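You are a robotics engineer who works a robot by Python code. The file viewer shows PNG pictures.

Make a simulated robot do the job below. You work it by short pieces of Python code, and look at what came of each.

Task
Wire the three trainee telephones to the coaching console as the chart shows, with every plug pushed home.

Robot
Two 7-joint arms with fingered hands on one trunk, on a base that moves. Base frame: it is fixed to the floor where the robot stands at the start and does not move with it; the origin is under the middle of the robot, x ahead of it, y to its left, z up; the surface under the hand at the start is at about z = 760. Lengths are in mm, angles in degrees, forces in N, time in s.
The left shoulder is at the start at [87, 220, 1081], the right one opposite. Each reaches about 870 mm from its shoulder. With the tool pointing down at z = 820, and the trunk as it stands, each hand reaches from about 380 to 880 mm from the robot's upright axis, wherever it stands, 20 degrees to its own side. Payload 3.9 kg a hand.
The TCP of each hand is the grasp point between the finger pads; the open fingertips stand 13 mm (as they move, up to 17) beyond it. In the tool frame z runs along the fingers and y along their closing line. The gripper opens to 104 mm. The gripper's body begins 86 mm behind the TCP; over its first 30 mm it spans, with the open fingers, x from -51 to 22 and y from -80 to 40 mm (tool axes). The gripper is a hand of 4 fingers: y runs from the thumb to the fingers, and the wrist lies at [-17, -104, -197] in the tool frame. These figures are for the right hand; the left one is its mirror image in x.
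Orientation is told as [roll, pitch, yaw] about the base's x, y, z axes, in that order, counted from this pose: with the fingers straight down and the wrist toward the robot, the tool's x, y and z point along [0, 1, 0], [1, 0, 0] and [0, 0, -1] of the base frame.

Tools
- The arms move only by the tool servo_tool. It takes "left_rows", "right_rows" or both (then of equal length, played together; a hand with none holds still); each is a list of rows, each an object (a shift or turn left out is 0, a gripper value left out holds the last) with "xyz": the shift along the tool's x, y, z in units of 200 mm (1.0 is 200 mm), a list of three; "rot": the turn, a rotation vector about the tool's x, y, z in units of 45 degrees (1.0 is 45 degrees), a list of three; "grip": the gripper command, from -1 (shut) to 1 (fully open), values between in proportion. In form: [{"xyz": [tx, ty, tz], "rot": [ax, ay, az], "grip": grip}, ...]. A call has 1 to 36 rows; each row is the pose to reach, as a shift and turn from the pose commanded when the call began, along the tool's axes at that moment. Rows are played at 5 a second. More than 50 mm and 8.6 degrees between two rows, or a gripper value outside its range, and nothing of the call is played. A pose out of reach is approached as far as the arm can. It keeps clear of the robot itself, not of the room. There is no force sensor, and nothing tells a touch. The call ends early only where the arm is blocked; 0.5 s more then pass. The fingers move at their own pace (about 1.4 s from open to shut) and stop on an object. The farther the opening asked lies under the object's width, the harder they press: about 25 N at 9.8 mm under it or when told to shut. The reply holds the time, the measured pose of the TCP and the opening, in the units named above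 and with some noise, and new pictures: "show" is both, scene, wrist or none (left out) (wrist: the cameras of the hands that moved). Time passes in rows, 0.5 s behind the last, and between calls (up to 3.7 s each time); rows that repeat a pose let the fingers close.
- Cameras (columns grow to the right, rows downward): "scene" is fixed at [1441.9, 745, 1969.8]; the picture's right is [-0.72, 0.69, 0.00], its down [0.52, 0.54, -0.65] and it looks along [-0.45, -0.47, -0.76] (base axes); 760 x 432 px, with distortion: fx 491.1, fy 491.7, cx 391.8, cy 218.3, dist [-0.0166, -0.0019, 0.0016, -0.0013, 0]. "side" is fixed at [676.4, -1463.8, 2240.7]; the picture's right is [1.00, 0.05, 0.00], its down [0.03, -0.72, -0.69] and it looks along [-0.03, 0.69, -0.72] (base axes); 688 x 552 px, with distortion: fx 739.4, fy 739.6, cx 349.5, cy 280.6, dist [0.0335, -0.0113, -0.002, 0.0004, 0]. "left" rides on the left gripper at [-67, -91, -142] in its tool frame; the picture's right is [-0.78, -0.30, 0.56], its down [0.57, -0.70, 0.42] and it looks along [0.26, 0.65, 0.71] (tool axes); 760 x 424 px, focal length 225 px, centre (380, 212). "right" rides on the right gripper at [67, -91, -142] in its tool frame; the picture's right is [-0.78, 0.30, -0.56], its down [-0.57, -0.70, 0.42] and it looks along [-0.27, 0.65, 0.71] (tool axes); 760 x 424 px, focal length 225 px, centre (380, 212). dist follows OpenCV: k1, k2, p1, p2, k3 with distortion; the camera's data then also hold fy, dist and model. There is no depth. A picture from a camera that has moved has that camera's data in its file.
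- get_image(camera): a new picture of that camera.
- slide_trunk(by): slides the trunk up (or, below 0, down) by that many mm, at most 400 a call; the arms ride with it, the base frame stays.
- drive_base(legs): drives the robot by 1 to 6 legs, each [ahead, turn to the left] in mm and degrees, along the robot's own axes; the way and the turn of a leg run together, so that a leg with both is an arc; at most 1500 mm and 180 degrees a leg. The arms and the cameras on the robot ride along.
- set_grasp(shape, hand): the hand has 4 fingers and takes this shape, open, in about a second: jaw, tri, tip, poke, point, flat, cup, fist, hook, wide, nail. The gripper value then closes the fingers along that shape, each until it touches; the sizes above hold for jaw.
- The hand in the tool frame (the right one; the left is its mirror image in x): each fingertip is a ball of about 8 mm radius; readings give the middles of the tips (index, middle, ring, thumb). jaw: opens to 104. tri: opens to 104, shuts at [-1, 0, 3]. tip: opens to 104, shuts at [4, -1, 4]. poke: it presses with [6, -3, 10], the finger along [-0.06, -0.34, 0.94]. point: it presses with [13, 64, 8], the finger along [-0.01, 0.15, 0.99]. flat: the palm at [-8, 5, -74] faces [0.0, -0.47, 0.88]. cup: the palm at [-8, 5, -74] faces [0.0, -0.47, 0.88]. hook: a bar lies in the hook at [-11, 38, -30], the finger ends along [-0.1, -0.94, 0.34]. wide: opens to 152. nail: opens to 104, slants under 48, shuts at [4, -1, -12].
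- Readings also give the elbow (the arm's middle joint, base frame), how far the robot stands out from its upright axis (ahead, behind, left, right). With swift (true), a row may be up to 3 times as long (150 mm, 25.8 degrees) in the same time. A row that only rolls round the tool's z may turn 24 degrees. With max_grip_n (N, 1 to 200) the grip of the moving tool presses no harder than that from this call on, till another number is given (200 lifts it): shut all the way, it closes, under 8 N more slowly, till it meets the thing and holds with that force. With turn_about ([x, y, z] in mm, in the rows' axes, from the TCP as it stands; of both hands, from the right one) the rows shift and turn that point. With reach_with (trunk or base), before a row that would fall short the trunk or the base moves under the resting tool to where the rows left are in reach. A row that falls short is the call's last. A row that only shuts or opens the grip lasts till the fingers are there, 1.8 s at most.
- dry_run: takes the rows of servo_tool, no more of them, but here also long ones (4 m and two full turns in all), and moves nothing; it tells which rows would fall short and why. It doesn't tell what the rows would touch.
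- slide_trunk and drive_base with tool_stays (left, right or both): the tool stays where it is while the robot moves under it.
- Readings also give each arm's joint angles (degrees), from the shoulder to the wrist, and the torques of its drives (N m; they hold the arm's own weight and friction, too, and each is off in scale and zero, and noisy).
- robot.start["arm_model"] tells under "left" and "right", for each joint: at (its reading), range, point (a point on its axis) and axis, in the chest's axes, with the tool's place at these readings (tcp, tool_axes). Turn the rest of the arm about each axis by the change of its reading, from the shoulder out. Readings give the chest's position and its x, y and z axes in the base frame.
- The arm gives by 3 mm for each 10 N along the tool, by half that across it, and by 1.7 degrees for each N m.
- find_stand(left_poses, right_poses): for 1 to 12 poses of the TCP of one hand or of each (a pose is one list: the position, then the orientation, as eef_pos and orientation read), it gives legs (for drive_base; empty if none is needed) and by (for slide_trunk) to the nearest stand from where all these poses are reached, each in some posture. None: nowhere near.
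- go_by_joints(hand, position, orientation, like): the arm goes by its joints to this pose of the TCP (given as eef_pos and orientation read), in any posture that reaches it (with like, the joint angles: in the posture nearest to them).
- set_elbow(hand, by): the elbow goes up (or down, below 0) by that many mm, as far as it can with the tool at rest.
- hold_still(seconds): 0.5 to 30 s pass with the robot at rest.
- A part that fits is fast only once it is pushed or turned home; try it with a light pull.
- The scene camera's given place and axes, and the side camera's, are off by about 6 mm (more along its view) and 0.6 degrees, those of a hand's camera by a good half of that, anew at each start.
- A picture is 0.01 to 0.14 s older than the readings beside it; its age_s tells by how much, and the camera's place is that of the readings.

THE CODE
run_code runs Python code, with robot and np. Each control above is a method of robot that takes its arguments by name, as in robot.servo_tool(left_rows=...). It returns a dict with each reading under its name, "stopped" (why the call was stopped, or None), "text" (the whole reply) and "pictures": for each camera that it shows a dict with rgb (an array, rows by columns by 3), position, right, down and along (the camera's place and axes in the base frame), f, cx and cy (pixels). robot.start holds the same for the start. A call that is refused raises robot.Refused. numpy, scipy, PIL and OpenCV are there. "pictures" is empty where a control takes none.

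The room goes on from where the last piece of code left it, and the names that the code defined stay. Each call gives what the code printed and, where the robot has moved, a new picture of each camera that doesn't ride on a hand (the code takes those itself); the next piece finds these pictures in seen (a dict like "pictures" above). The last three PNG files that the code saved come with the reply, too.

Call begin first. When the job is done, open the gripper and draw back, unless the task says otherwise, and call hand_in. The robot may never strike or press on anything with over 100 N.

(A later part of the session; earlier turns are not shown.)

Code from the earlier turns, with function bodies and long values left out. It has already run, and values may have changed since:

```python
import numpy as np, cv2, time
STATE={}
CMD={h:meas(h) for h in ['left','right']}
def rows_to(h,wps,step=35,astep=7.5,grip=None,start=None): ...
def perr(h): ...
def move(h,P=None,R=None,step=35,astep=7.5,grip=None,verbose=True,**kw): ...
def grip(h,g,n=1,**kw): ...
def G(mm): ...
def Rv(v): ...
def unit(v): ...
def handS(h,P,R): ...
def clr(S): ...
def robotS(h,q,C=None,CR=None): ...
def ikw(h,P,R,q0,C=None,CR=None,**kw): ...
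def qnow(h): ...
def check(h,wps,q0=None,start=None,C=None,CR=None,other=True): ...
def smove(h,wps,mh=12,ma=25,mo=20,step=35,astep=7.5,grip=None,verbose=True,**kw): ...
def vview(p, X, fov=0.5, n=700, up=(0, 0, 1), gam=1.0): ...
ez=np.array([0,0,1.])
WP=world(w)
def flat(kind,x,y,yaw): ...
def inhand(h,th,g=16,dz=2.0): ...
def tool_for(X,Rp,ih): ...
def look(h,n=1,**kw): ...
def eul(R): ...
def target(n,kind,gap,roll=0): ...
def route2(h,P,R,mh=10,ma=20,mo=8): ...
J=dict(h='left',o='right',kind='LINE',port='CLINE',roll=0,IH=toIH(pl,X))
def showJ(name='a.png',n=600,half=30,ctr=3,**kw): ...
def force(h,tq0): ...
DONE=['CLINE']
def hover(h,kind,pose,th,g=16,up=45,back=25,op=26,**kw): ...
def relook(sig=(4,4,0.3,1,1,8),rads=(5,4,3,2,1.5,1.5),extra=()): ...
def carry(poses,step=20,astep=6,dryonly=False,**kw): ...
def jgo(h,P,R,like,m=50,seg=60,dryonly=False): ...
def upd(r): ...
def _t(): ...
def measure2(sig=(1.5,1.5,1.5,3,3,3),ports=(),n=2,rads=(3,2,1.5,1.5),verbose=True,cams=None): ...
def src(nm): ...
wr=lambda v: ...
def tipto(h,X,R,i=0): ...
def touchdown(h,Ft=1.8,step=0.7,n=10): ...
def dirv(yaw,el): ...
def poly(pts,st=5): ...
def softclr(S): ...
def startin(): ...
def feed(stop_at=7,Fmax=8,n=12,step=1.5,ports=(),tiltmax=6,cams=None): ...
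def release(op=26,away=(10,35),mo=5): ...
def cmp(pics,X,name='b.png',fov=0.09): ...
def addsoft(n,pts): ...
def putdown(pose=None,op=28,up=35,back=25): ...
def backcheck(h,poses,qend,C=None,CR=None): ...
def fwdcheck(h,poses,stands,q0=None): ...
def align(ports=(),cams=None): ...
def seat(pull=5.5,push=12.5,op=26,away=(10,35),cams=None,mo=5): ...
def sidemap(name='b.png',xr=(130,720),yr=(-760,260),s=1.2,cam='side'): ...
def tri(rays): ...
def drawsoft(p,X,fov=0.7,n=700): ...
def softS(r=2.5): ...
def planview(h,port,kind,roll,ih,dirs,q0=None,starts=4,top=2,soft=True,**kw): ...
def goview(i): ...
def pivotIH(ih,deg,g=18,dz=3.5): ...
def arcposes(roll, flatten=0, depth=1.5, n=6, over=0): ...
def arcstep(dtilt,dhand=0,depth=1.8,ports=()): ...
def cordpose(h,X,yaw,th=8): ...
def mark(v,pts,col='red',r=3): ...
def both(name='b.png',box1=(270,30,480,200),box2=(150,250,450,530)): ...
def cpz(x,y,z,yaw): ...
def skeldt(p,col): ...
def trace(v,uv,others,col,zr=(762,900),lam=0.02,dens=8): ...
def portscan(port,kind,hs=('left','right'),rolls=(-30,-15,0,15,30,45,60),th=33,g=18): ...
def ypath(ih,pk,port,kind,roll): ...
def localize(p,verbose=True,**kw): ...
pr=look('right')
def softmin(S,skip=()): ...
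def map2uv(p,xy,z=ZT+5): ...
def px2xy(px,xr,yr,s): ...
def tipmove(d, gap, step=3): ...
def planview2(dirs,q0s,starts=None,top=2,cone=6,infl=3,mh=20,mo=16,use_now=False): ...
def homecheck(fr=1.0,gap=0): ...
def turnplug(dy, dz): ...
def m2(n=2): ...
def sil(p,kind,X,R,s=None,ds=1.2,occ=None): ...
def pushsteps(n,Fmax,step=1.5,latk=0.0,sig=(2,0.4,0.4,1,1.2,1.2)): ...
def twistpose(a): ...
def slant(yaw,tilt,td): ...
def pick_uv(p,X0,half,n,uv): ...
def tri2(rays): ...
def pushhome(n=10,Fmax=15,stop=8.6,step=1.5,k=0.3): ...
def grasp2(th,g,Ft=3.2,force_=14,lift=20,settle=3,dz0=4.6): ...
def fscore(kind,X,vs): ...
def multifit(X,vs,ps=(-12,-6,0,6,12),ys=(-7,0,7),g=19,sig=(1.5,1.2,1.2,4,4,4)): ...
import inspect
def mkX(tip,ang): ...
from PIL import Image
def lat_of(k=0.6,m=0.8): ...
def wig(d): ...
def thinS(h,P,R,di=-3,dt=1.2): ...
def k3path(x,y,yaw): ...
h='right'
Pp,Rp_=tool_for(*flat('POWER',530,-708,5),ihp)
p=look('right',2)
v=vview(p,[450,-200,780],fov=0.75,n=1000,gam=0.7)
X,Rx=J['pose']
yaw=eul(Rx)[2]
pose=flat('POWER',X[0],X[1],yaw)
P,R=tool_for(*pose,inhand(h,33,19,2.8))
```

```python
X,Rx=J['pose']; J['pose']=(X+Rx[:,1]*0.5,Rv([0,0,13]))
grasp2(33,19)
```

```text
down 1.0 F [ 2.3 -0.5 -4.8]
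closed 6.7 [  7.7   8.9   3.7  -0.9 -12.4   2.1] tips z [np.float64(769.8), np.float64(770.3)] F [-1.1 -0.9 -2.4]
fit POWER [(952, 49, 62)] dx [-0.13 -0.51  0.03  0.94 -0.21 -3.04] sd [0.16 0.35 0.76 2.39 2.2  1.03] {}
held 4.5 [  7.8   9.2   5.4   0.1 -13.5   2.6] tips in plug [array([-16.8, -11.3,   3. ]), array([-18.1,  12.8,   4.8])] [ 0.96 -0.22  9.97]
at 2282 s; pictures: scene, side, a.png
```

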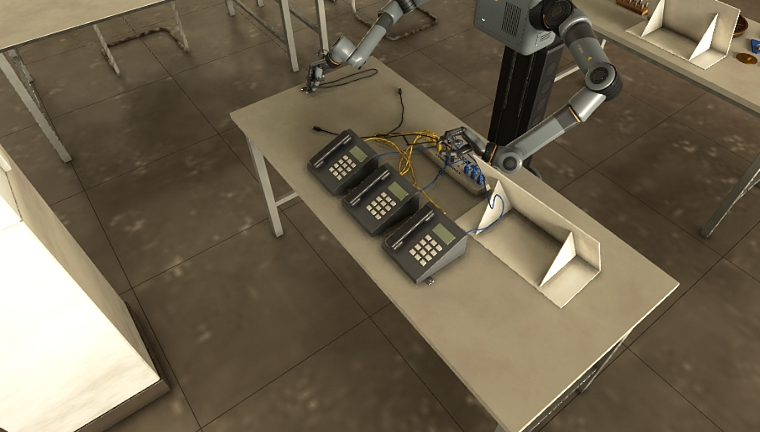

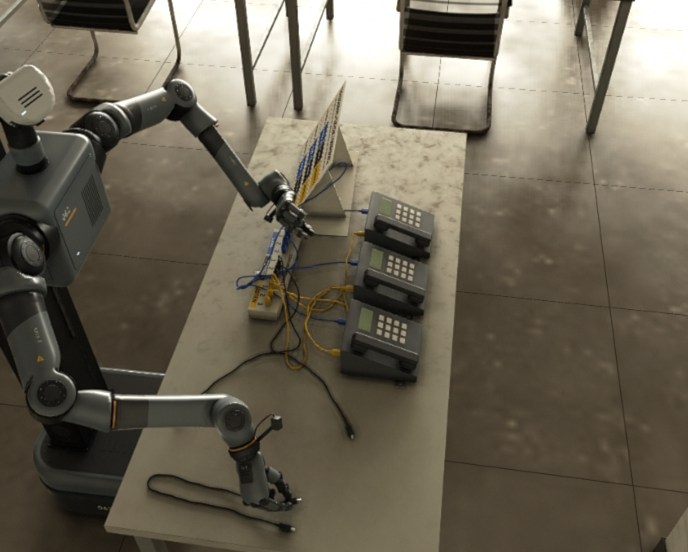

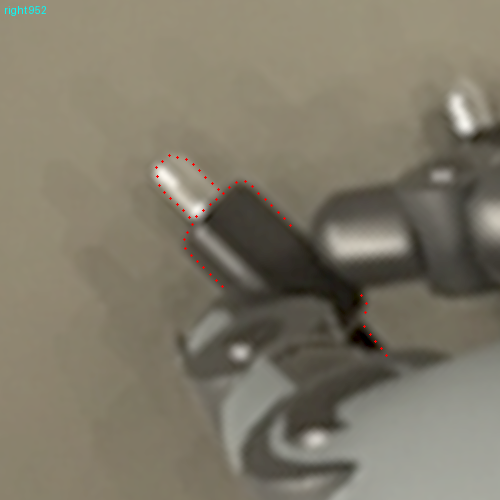

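```python
tq0=np.array(STATE[h+'_joint torques']); a=J['X'][1][:,0].copy(); a[2]=0; a=unit(a)
P1,R1=CMD[h]
move(h,P1-ez*19,R1,step=4,verbose=False); print(force(h,tq0).round(1),np.array(STATE[h+'_eef_pos']))
grip(h,G(16),3)
move(h,CMD[h][0]+ez*14-a*6,step=4,verbose=False)
X=J['X']; J['pose']=flat('POWER',X[0][0],X[0][1],eul(X[1])[2])
relook(sig=(2,2,0.5,1,1,6),rads=(3,2,1.5,1.5))
```

```text
[ 0.   0.2 -0.6] [ 505.3 -715.4  772.4]
loc 953 right no features
fit POWER [(953, 48, 74)] dx [ 0.09 -0.23  0.01  0.05 -0.02 -1.12] sd [0.16 0.23 0.49 0.97 0.97 0.6 ] {}
plug [ 529.05 -711.33  766.31] [ 0.05 -0.02  8.85] q [ 26.5  56.  -42.9  78.8  21.3 -64.2 140.9]
at 2287 s; pictures: scene, side, a.png
```

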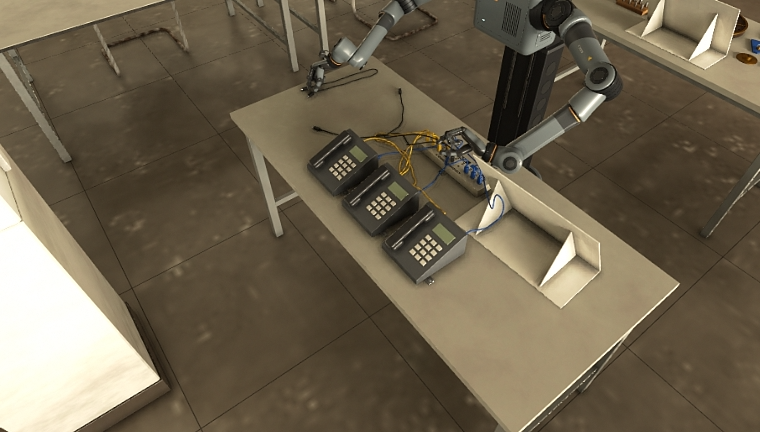

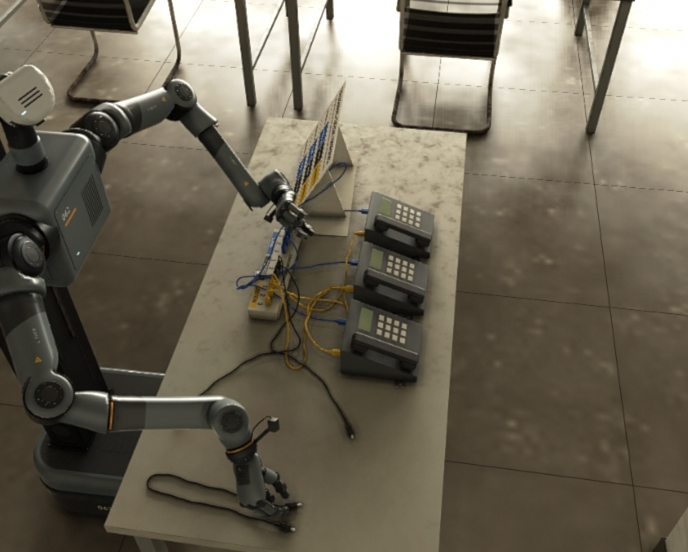

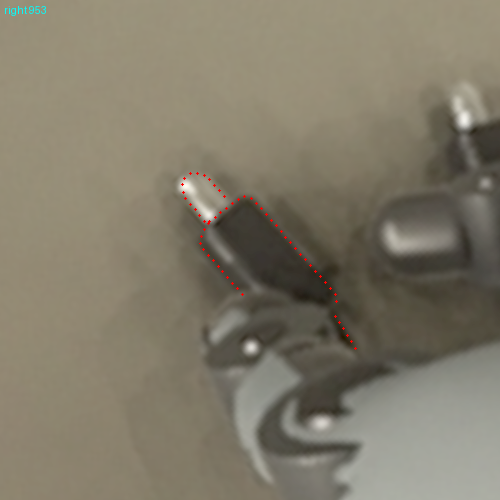

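```python
grasp2(33,21)
```

```text
down 2.2 F [ 1.7  0.9 -5.6]
closed 10.1 [  8.   10.2   2.8  -1.2 -11.2   1.8] tips z [np.float64(771.4), np.float64(771.1)] F [-0.7  0.3 -3.8]
fit POWER [(956, 62, 73)] dx [-0.59 -1.5   0.27  2.42 -0.31  1.38] sd [0.17 0.34 0.76 2.36 2.34 1.11] {}
held 10.3 [  7.5  11.    4.5   0.1 -12.7   1.5] tips in plug [array([-20.6, -11.3,   3.4]), array([-19.5,  13.7,   5. ])] [ 2.42 -0.39 10.24]
at 2299 s; pictures: scene, side, a.png
```

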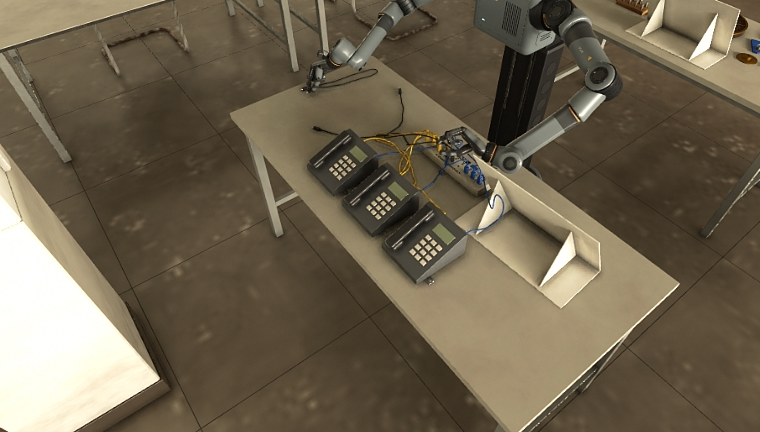

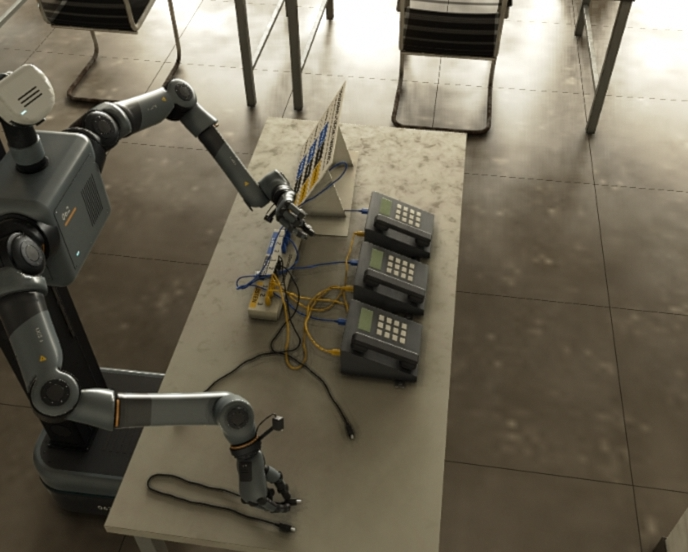

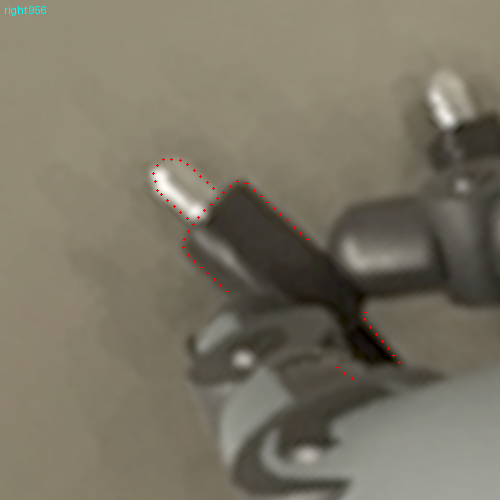

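```python
J.update(port='POWER1',roll=5)
x,y=529,-711
ps=[(np.array([x-10,y,830.]),Rv([0,0,10])),(np.array([x-40,y+50,890.]),Rv([0,0,60])@Rv([0,15,0])),(np.array([x-70,y+120,910.]),Rv([0,0,120])@Rv([0,40,0]))]
carry(ps,dryonly=True)
carry(ps,step=20,astep=6)
```

```text
{'hand': (34.4, 0, 'table'), 'arm': (169.9, 9, 'table'), 'marg': 28, 'ikerr': np.float64(0.3), 'other': 514, 'self': 242, 'q': array([ 34.,  89., -49., 111.,  57., -35.,  34.])} True
right at [464.7, -606.2, 930.1] [-5.1, -7.5, 9.6] err [-0.56 -0.22  0.61] [-0.11 -0.13  0.32] q [32.7, 88.3, -47.7, 110.9, 56.4, -35.2, 33.5] gap 10.2
   clr (34.4, 0, 'table') (169.9, 9, 'table') now arm (305.6, 9, 'table')
at 2304 s; pictures: scene, side
```

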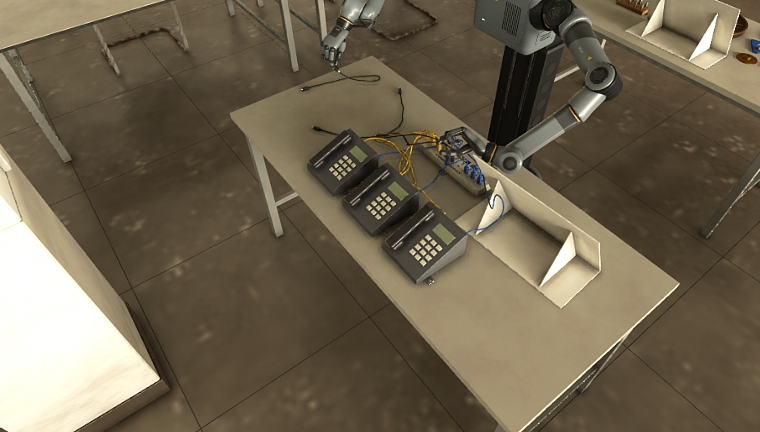

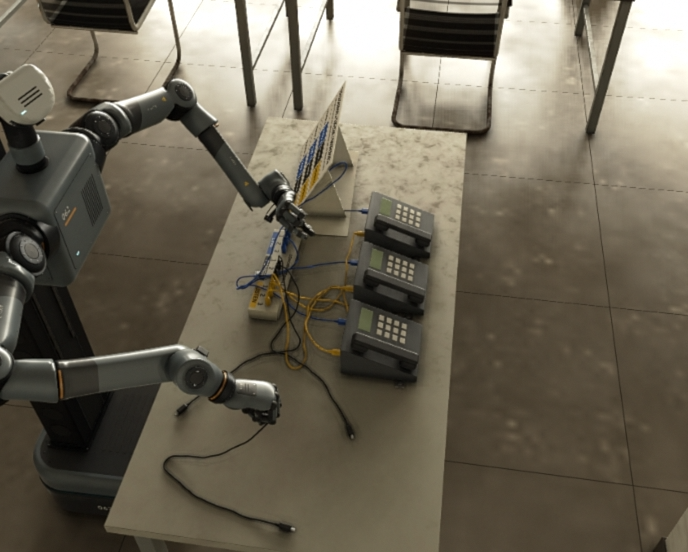

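```python
Xf,Rf=target('POWER1','POWER',110,5)
ps=[(np.array([450,-480,930.]),Rv([0,0,165])@Rv([0,70,0])),(np.array([440,-380,935.]),Rf)]
carry(ps,dryonly=True); carry(ps,step=20,astep=6)
pl=look('left'); print(pl['position'],pl['along'])
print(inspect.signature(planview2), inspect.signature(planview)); src('planview'); src('planview2'); src('goview')
v=vview(pl,WP['POWER1']+[0,0,15],fov=0.5,n=800,gam=0.6); Image.fromarray(v['rgb']).save('a.png')
```

```text
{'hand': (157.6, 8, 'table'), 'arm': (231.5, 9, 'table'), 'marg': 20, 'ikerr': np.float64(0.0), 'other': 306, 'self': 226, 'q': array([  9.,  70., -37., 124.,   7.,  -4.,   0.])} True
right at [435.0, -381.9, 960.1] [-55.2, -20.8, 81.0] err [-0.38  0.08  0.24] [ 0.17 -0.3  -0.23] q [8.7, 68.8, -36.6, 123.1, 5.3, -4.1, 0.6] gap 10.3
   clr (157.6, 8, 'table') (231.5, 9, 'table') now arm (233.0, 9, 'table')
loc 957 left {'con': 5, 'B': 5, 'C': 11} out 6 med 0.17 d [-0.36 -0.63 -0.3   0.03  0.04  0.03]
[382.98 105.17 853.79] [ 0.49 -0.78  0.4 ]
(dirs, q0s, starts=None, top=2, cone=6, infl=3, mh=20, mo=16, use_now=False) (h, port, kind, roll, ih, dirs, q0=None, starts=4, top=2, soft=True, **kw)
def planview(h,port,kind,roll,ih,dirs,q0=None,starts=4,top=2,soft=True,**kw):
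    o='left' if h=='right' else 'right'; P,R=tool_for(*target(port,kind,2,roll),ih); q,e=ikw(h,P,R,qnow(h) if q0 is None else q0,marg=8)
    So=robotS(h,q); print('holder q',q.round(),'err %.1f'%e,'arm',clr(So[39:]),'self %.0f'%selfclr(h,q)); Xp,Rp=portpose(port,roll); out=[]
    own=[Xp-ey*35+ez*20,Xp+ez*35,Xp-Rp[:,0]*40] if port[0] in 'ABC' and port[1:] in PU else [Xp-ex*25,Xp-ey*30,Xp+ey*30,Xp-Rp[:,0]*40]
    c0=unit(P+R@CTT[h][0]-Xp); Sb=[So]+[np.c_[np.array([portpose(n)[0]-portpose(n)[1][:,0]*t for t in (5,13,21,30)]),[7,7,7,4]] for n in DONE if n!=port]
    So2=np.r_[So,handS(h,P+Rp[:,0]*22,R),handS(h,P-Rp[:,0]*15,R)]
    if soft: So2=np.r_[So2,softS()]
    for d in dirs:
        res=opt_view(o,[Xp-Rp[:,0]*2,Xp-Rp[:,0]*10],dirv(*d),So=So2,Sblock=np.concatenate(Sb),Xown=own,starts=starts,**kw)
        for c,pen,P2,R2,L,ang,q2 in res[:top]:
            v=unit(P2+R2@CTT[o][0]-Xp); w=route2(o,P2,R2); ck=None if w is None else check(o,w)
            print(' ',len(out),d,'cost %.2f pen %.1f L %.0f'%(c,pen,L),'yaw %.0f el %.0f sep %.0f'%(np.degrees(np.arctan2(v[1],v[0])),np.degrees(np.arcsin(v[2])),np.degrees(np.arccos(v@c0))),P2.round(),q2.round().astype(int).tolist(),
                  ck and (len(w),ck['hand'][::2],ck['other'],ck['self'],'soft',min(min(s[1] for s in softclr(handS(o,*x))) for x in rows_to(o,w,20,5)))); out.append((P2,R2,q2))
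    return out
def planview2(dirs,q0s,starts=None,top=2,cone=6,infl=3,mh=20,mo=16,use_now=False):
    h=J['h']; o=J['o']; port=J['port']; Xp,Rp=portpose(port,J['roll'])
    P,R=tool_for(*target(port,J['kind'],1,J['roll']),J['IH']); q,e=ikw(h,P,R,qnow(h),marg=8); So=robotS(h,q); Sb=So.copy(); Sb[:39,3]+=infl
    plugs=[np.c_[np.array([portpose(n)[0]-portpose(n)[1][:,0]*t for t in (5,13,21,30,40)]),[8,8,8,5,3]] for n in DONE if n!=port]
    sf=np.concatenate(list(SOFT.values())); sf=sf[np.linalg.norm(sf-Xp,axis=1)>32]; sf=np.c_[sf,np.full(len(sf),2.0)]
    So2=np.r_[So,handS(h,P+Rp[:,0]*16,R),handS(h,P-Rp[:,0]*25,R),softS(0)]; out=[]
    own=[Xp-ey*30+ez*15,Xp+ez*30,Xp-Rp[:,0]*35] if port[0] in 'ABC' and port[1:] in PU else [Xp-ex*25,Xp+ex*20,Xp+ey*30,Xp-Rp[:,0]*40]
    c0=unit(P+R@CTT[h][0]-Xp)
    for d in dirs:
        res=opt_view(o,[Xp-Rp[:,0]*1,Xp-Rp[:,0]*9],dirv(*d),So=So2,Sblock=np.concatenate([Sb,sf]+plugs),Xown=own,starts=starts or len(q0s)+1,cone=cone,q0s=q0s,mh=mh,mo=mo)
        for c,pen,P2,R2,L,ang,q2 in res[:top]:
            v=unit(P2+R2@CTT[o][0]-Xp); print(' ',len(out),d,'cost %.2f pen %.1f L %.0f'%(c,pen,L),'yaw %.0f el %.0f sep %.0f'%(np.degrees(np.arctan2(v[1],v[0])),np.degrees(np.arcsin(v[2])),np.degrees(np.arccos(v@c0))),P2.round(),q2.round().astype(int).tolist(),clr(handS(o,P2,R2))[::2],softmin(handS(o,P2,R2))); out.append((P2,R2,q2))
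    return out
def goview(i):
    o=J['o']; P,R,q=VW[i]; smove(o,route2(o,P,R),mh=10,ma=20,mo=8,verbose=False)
at 2308 s; pictures: scene, side, a.png
```

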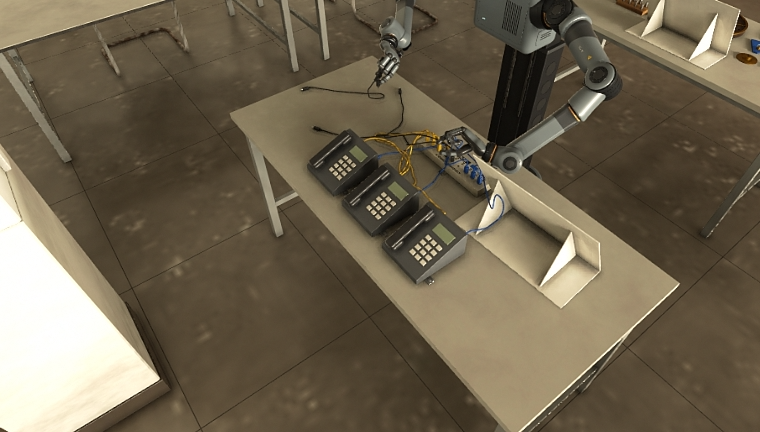

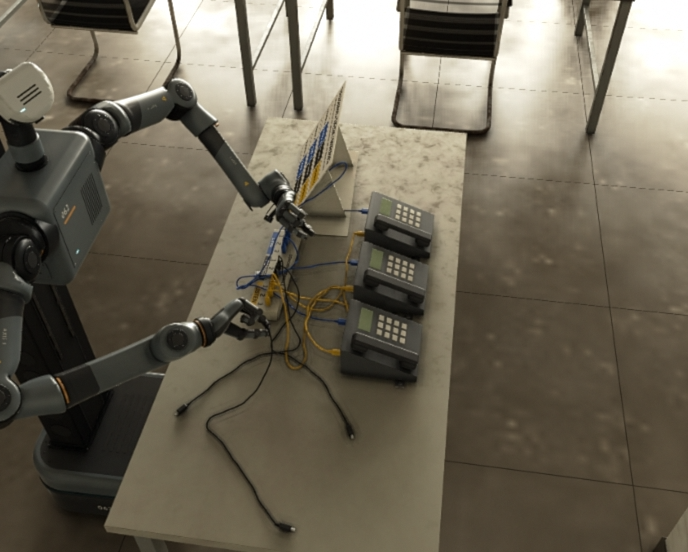

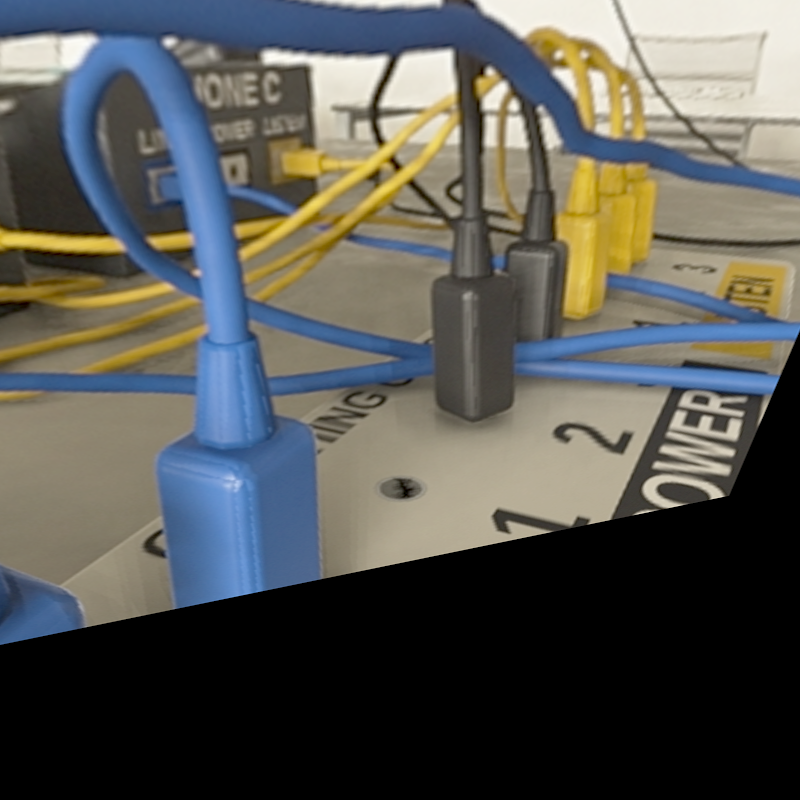

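```python
print(DONE if len(str(DONE))<400 else '')
P,R=tool_for(*target('POWER1','POWER',1,5),J['IH'])
for dz in (100,40,0,-16):
    print(dz,check(h,[(P+ez*dz,R)],start=(P+ez*(dz+1),R),q0=ikw(h,P,R,[61,-8,-96,77,-17,-94,51])[0]))
print(check(h,[(P+ez*110,R),(P,R)]))
VW=planview2([(110,28),(55,28),(35,30),(15,30)],[qnow('left')])
```

```text
['CLINE', 'BLINE', 'LINE1', 'LINE3', 'ALINE', 'LINE2', 'LISTEN2', 'CLISTEN', 'LISTEN3', 'ALISTEN', 'LISTEN1', 'BLISTEN', 'POWER3', 'POWER2']
100 {'hand': (66.3, 8, 'bPOWER2'), 'arm': (179.4, 9, 'bLISTEN3'), 'marg': 43, 'ikerr': np.float64(0.0), 'other': -1, 'self': 176, 'q': array([ 71.,  20., -98.,  95., -24., -50.,  59.])}
40 {'hand': (10.0, 9, 'bPOWER2'), 'arm': (142.2, 9, 'bLISTEN3'), 'marg': 39, 'ikerr': np.float64(0.0), 'other': 10, 'self': 176, 'q': array([  67.,   16., -102.,   86.,  -33.,  -48.,   66.])}
0 {'hand': (0.9, 9, 'pPOWER2'), 'arm': (111.3, 9, 'table'), 'marg': 36, 'ikerr': np.float64(0.0), 'other': 39, 'self': 166, 'q': array([  64.,   13., -104.,   79.,  -39.,  -47.,   72.])}
-16 {'hand': (-0.9, 9, 'pPOWER2'), 'arm': (96.1, 9, 'table'), 'marg': 35, 'ikerr': np.float64(0.0), 'other': 45, 'self': 161, 'q': array([  62.,   12., -105.,   76.,  -41.,  -46.,   74.])}
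{'hand': (0.9, 9, 'pPOWER2'), 'arm': (96.7, 8, 'table'), 'marg': 19, 'ikerr': np.float64(0.1), 'other': -7, 'self': -19, 'q': array([ 14.,  -3., -57.,  76., -51., -18.,  12.])}
  0 (110, 28) cost 4.33 pen 0.0 L 127 yaw 114 el 25 sep 86 [515.  15. 903.] [42, 79, -86, 99, 59, 50, -36] (34.2, 'console') (35, 'B1', 31)
  1 (110, 28) cost 4.36 pen 0.0 L 134 yaw 113 el 25 sep 87 [486.  -7. 915.] [32, 73, -72, 88, 33, 61, -12] (27.3, 'chart') (37, 'B1', 14)
  2 (55, 28) cost 5.92 pen 0.0 L 333 yaw 98 el 31 sep 99 [ 471.  140. 1004.] [52, 76, -94, 59, 33, 99, 34] (34.1, 'chart') (141, 'B1', 8)
  3 (55, 28) cost 6.25 pen 0.0 L 412 yaw 100 el 29 sep 98 [ 486.  233. 1001.] [45, 71, -88, 37, 37, 100, 62] (30.9, 'gus84_11') (192, 'B1', 8)
  4 (35, 30) cost 5.56 pen 0.0 L 431 yaw 41 el 39 sep 130 [744.  93. 968.] [77, 43, -123, 17, 6, 55, -51] (41.7, 'chart') (145, 'Y1', 7)
  5 (35, 30) cost 7.28 pen 8.4 L 252 yaw 23 el 57 sep 115 [556. -93. 911.] [80, 28, -142, 17, 24, 95, 36] (55.4, 'chart') (75, 'K1', 4)
  6 (15, 30) cost 5.22 pen 0.0 L 200 yaw 20 el 31 sep 140 [515. -88. 828.] [77, 34, -132, 31, 3, 90, -23] (41.6, 'bPOWER2') (15, 'K2', 21)
  7 (15, 30) cost 5.28 pen 0.0 L 213 yaw 16 el 35 sep 136 [522. -91. 831.] [82, 37, -133, 41, -1, 81, -27] (41.3, 'bBLISTEN') (15, 'K2', 21)
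at 2308 s; pictures: none, as the robot has not moved
```

```python
P2,R2,q2=VW[0]; w=route2('left',P2,R2); print(len(w),check('left',w),min(softmin(handS('left',*x))[0] for x in rows_to('left',w,10,3)))
goview(0)
print(STATE['right_elbow'])
r=upd(robot.set_elbow(hand='right',by=120)); print(qnow('right'),STATE['right_elbow'],perr('right'))
for dz in (140,100,60,30): print(dz,check(h,[(P+ez*dz,R)]))
```

```text
1 {'hand': (30.8, 36, 'bLINE1'), 'arm': (75.5, 9, 'chart'), 'marg': 45, 'ikerr': np.float64(0.0), 'other': 312, 'self': 282, 'q': array([ 37.,  78., -78.,  99.,  55.,  48., -34.])} 29
[-32.0, -681.3, 1067.3]
[  8.8  68.9 -36.7 123.1   5.5  -4.    0.7] [-32.0, -681.3, 1067.3] (array([-0.38, -0.12,  0.04]), array([ 0.08, -0.19, -0.19]))
140 {'hand': (103.2, 8, 'bLISTEN2'), 'arm': (120.4, 3, 'table'), 'marg': 18, 'ikerr': np.float64(0.0), 'other': 17, 'self': 64, 'q': array([ 31.,   4., -64.,  99., -23., -43.,   1.])}
100 {'hand': (66.3, 8, 'bPOWER2'), 'arm': (115.5, 3, 'table'), 'marg': 19, 'ikerr': np.float64(0.0), 'other': 5, 'self': 32, 'q': array([ 24.,   2., -62.,  94., -28., -37.,  -1.])}
60 {'hand': (27.6, 8, 'bPOWER2'), 'arm': (119.5, 3, 'table'), 'marg': 20, 'ikerr': np.float64(0.0), 'other': 13, 'self': -3, 'q': array([ 17.,  -2., -60.,  88., -34., -29.,  -3.])}
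30 {'hand': (0.2, 8, 'bPOWER2'), 'arm': (115.0, 7, 'table'), 'marg': 18, 'ikerr': np.float64(0.0), 'other': 21, 'self': -33, 'q': array([ 12.,  -5., -56.,  83., -39., -22.,  -5.])}
at 2309 s; pictures: scene, side
```

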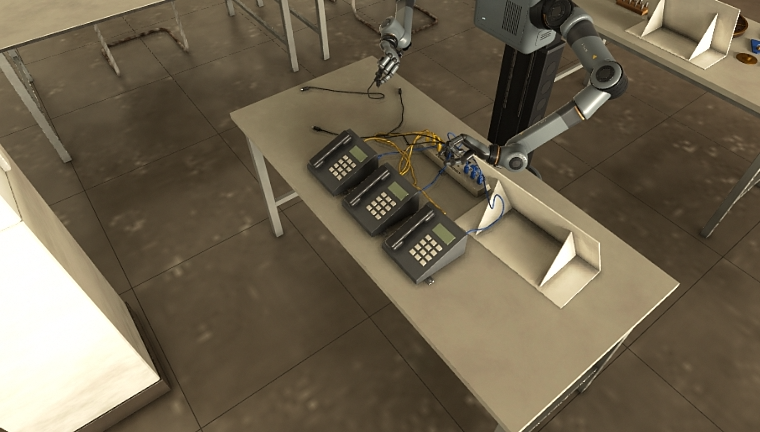

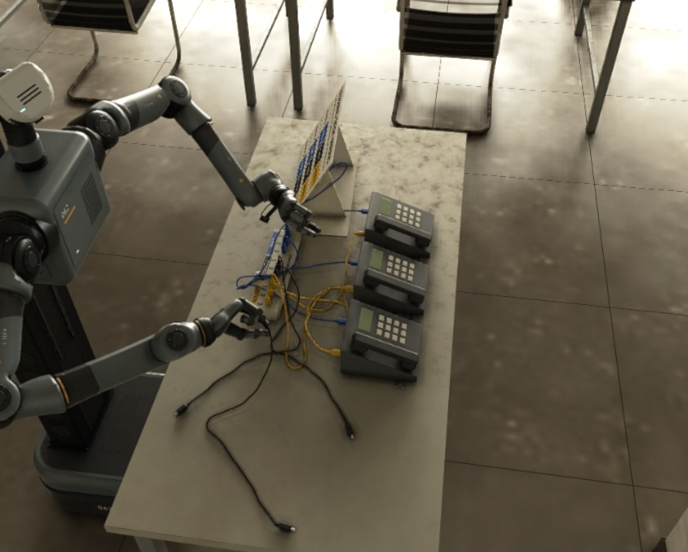

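```python
ps=[(np.array([480,-230,950.]),Rf)]
carry(ps,dryonly=True); carry(ps,step=20)
r=upd(robot.set_elbow(hand='right',by=120)); print(qnow('right'),STATE['right_elbow'],perr('right'))
for dz in (140,100,60,30): print(dz,check(h,[(P+ez*140,R),(P+ez*dz,R)]))
```

```text
{'hand': (142.8, 1, 'bLISTEN3'), 'arm': (186.4, 3, 'table'), 'marg': 21, 'ikerr': np.float64(0.0), 'other': 185, 'self': 185, 'q': array([ 29.,  45., -52., 117.,   1., -25.,  -1.])} True
right at [475.5, -232.9, 975.0] [-55.1, -20.7, 80.8] err [ 0.12 -0.92  0.14] [ 0.08 -0.19 -0.39] q [28.3, 45.0, -51.4, 117.1, 0.9, -25.5, -1.3] gap 10.3
   clr (142.8, 1, 'bLISTEN3') (186.4, 3, 'table') now arm (185.2, 3, 'table')
[ 54.5  60.2 -78.5 111.3 -36.1 -21.5  58.8] [122.7, -637.2, 1120.4] (array([ 0.82,  0.38, -0.26]), array([ 0.08, -0.19, -0.29]))
140 {'hand': (105.7, 8, 'bPOWER2'), 'arm': (204.1, 9, 'bLISTEN3'), 'marg': 32, 'ikerr': np.float64(0.0), 'other': 17, 'self': 176, 'q': array([ 68.,  21., -91., 100., -20., -51.,  48.])}
100 {'hand': (66.3, 8, 'bPOWER2'), 'arm': (178.0, 9, 'bLISTEN3'), 'marg': 32, 'ikerr': np.float64(0.0), 'other': 5, 'self': 176, 'q': array([ 64.,  19., -93.,  95., -26., -49.,  51.])}
60 {'hand': (27.6, 8, 'bPOWER2'), 'arm': (152.8, 9, 'bLISTEN3'), 'marg': 32, 'ikerr': np.float64(0.0), 'other': 5, 'self': 171, 'q': array([ 61.,  17., -94.,  89., -32., -46.,  56.])}
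30 {'hand': (3.1, 9, 'bPOWER2'), 'arm': (136.5, 9, 'table'), 'marg': 32, 'ikerr': np.float64(0.0), 'other': 5, 'self': 162, 'q': array([ 58.,  15., -96.,  84., -37., -45.,  60.])}
at 2313 s; pictures: scene, side
```

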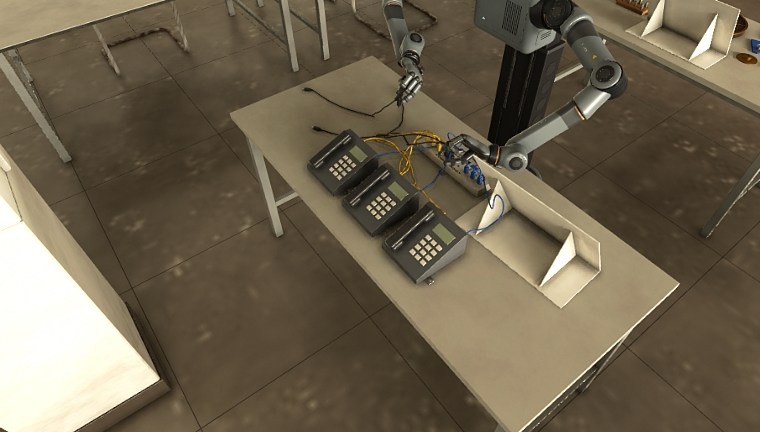

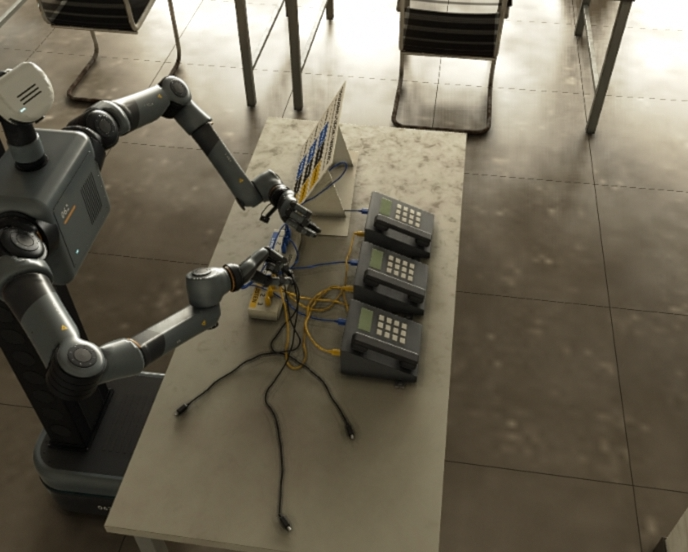

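```python
LVP=(CMD['left'][0].copy(),CMD['left'][1].copy())
w=[(LVP[0]+np.array([-15,30,0.]),LVP[1])]; print(check('left',w),softmin(handS('left',*w[0])))
smove('left',w,mh=10,verbose=False)
Xa,_=target('POWER1','POWER',140,5); Xb,_=target('POWER1','POWER',85,5)
ps=[(np.array([465,-100,950.]),Rf),(Xa,Rf),(Xb,Rf)]
carry(ps,dryonly=True); carry(ps,step=14,mo=12)
pl=look('left'); pr=look('right')
v=vview(pl,WP['POWER1']+[0,0,50],fov=0.7,n=700,gam=0.6); v2=vview(pr,WP['POWER1']+[0,0,50],fov=0.5,n=700,gam=0.6); Image.fromarray(np.hstack([v['rgb'],v2['rgb']])).save('a.png')
```

```text
{'hand': (38.1, 36, 'console'), 'arm': (94.0, 9, 'chart'), 'marg': 45, 'ikerr': np.float64(0.0), 'other': 196, 'self': 287, 'q': array([ 34.,  81., -79.,  99.,  53.,  52., -32.])} (32, 'B1', 14)
{'hand': (50.6, 8, 'bPOWER2'), 'arm': (167.5, 9, 'bLISTEN3'), 'marg': 33, 'ikerr': np.float64(0.0), 'other': 6, 'self': 176, 'q': array([ 63.,  18., -94.,  93., -28., -48.,  54.])} True
{'hand': (50.6, 8, 'bPOWER2'), 'arm': (167.5, 9, 'bLISTEN3'), 'marg': 33, 'ikerr': np.float64(0.0), 'other': 6, 'self': 176, 'q': array([ 63.,  18., -94.,  93., -28., -48.,  54.])}
Traceback (most recent call last):
  File "code471", line 6, in <module>
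    carry(ps,dryonly=True); carry(ps,step=14,mo=12)
                            ~~~~~^^^^^^^^^^^^^^^^^^
  File "code64", line 6, in carry
    return smove(h,w,step=step,astep=astep,**kw)
  File "code14", line 14, in smove
    if c['hand'][0]<mh or c['arm'][0]<ma or c['other']<mo: print(c); raise RuntimeError('clearance')
                                                                     ^^^^^^^^^^^^^^^^^^^^^^^^^^^^^^^
RuntimeError: clearance
at 2314 s; pictures: scene, side
```

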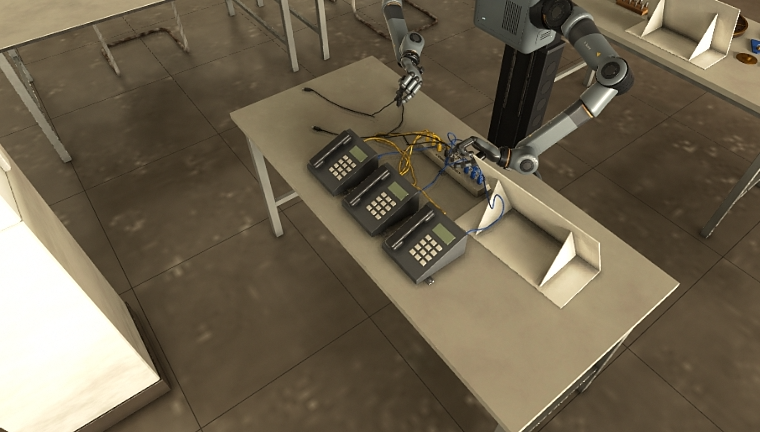

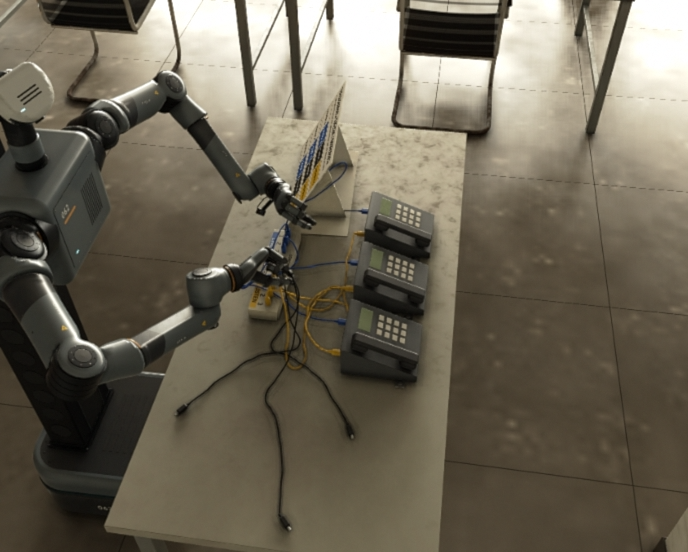

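```python
def pairclr(Pr,Rr,Pl,Rl):
    A=handS('right',Pr,Rr); B=robotS('left',ikw('left',Pl,Rl,qnow('left'))[0]); D=np.linalg.norm(A[:,None,:3]-B[None,:,:3],axis=2)-A[:,None,3]-B[None,:,3]
    i,j=np.unravel_index(D.argmin(),D.shape); return round(D.min(),1),i,j,A[i].round(),B[j].round()
for gap in (140,110,85,60,30):
    print(gap,pairclr(*tool_for(*target('POWER1','POWER',gap,5),J['IH']),*CMD['left']))
for d in ([0,30,0],[-10,45,0],[10,25,0],[-10,50,-10]):
    Pl=CMD['left'][0]+np.array(d,float); print(d,clr(handS('left',Pl,LVP[1])),softmin(handS('left',Pl,LVP[1])),[pairclr(*tool_for(*target('POWER1','POWER',gap,5),J['IH']),Pl,LVP[1])[0] for gap in (140,110,85,60,30)])
```

```text
140 (np.float64(14.7), np.int64(0), np.int64(7), array([416.,  18., 963.,   8.]), array([426.,  42., 941.,  12.]))
110 (np.float64(2.8), np.int64(1), np.int64(7), array([411.,  24., 939.,   9.]), array([426.,  42., 941.,  12.]))
85 (np.float64(10.6), np.int64(15), np.int64(7), array([400.,  24., 947.,  10.]), array([426.,  42., 941.,  12.]))
60 (np.float64(14.1), np.int64(21), np.int64(7), array([408.,  11., 939.,  10.]), array([426.,  42., 941.,  12.]))
30 (np.float64(25.9), np.int64(25), np.int64(7), array([393.,  12., 921.,  11.]), array([426.,  42., 941.,  12.]))
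[0, 30, 0] (16.9, 13, 'chart') (42, 'B1', 13) [np.float64(36.7), np.float64(26.8), np.float64(28.1), np.float64(35.9), np.float64(47.4)]
[-10, 45, 0] (9.7, 12, 'chart') (47, 'B1', 13) [np.float64(47.0), np.float64(35.9), np.float64(33.9), np.float64(42.1), np.float64(55.4)]
[10, 25, 0] (16.6, 13, 'chart') (43, 'B1', 14) [np.float64(36.4), np.float64(27.9), np.float64(31.6), np.float64(37.3), np.float64(48.4)]
[-10, 50, -10] (2.7, 12, 'chart') (44, 'B1', 13) [np.float64(56.5), np.float64(43.1), np.float64(38.0), np.float64(41.8), np.float64(55.1)]
at 2314 s; pictures: none, as the robot has not moved
```

```python
smove('left',[(CMD['left'][0]+np.array([8,22,0.]),LVP[1])],mh=10,verbose=False)
carry(ps,step=14,mo=12)
pl=look('left'); pr=look('right')
v=vview(pl,WP['POWER1']+[0,0,50],fov=0.7,n=700,gam=0.6); v2=vview(pr,WP['POWER1']+[0,0,50],fov=0.5,n=700,gam=0.6); Image.fromarray(np.hstack([v['rgb'],v2['rgb']])).save('a.png')
```

```text
right at [415.3, 4.0, 911.3] [-55.1, -20.6, 81.1] err [ 0.45  1.49 -0.63] [-0.02 -0.18 -0.09] q [63.0, 17.9, -93.3, 92.3, -28.8, -47.9, 53.2] gap 5.6
   clr (50.6, 8, 'bPOWER2') (167.5, 9, 'bLISTEN3') now arm (166.6, 9, 'bLISTEN3')
loc 958 left {'con': 4, 'A': 1, 'B': 14, 'C': 5} out 0 med 0.07 d [0.32 0.28 0.05 0.04 0.   0.07]
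loc 959 right {'con': 17, 'A': 16, 'B': 12} out 3 med 0.11 d [-0.3  -0.7   0.33  0.01 -0.01 -0.01]
at 2320 s; pictures: scene, side, a.png
```

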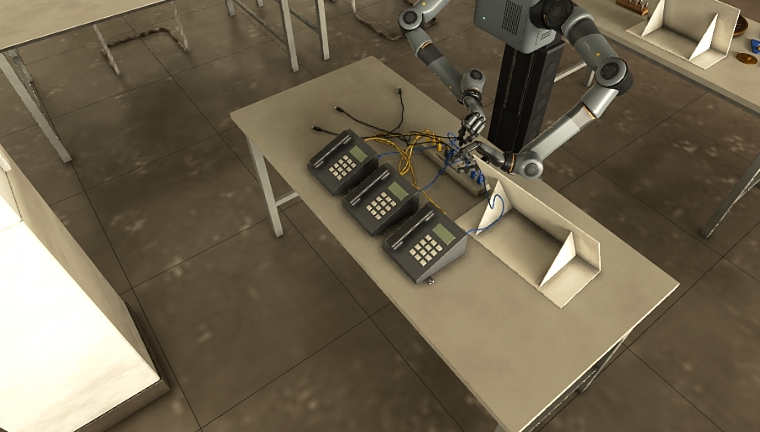

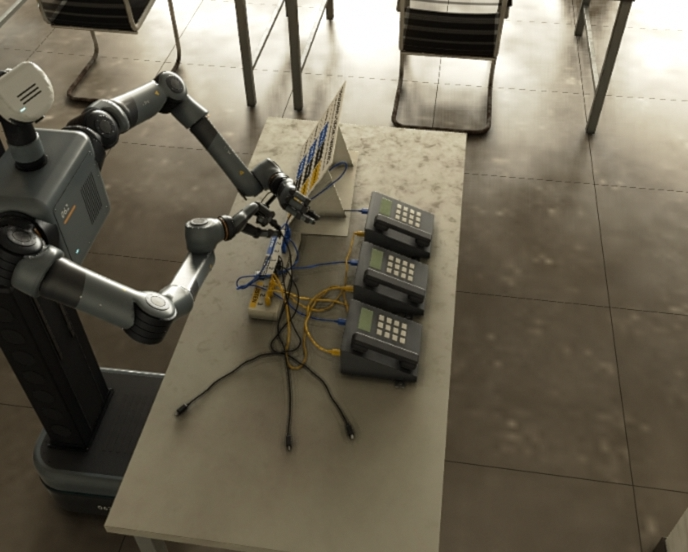

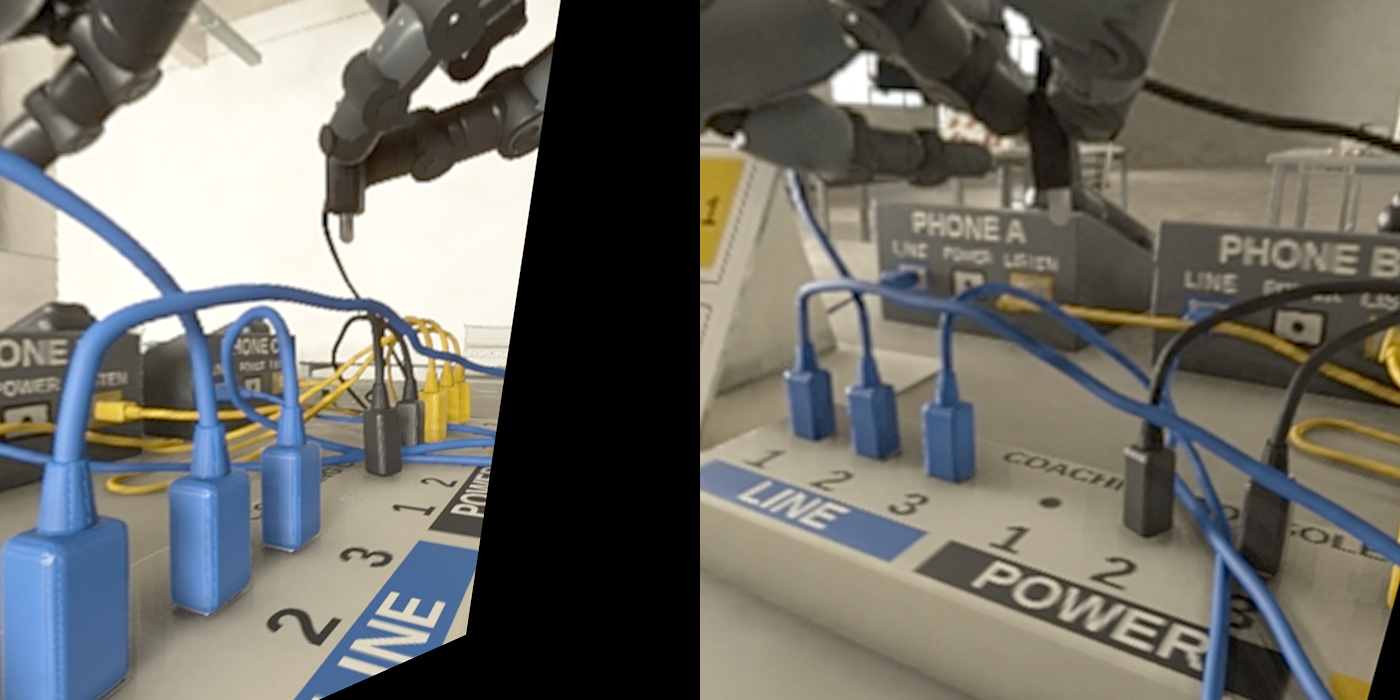

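```python
measure2(sig=(2,2,2,4,6,6),rads=(4,3,2,1.5,1.25),verbose=False)
multifit(J['X'],J['vs'],ps=(-8,0,8),ys=(-7,0,7))
print(STATE['right_fingertips'],STATE['right_finger_gap'])
tips=np.array(STATE['right_fingertips']); print('tips in plug frame',((tips-J['IH'][0])@J['IH'][1]).round(1)[[0,3]])
showJ(half=30,ctr=-5)
```

```text
TIP (in, y, z) [-86.4    2.25  -2.12] ANG [1.05 0.82 4.7 ] thumb [-1.7, -11.9, 3.4]
  score 80.4 [-86.4   2.3  -2. ] [0.7 0.3 4.8]
  score 79.7 [-86.4   2.3  -2.1] [1.1 0.8 4.8]
  score 79.4 [-86.4   2.3  -2.1] [1.2 0.8 4.7]
  score 78.6 [-86.4   2.2  -2.1] [1.2 0.9 4.6]
[[7.2, 9.3, 4.6], [-11.4, -3.1, -56.6], [-30.4, -3.2, -63.9], [-1.7, -11.9, 3.4]] 5.6
tips in plug frame [[-20.6 -10.    4.7]
 [-18.6  12.9   3.4]]
at 2321 s; pictures: scene, side, a.png
```

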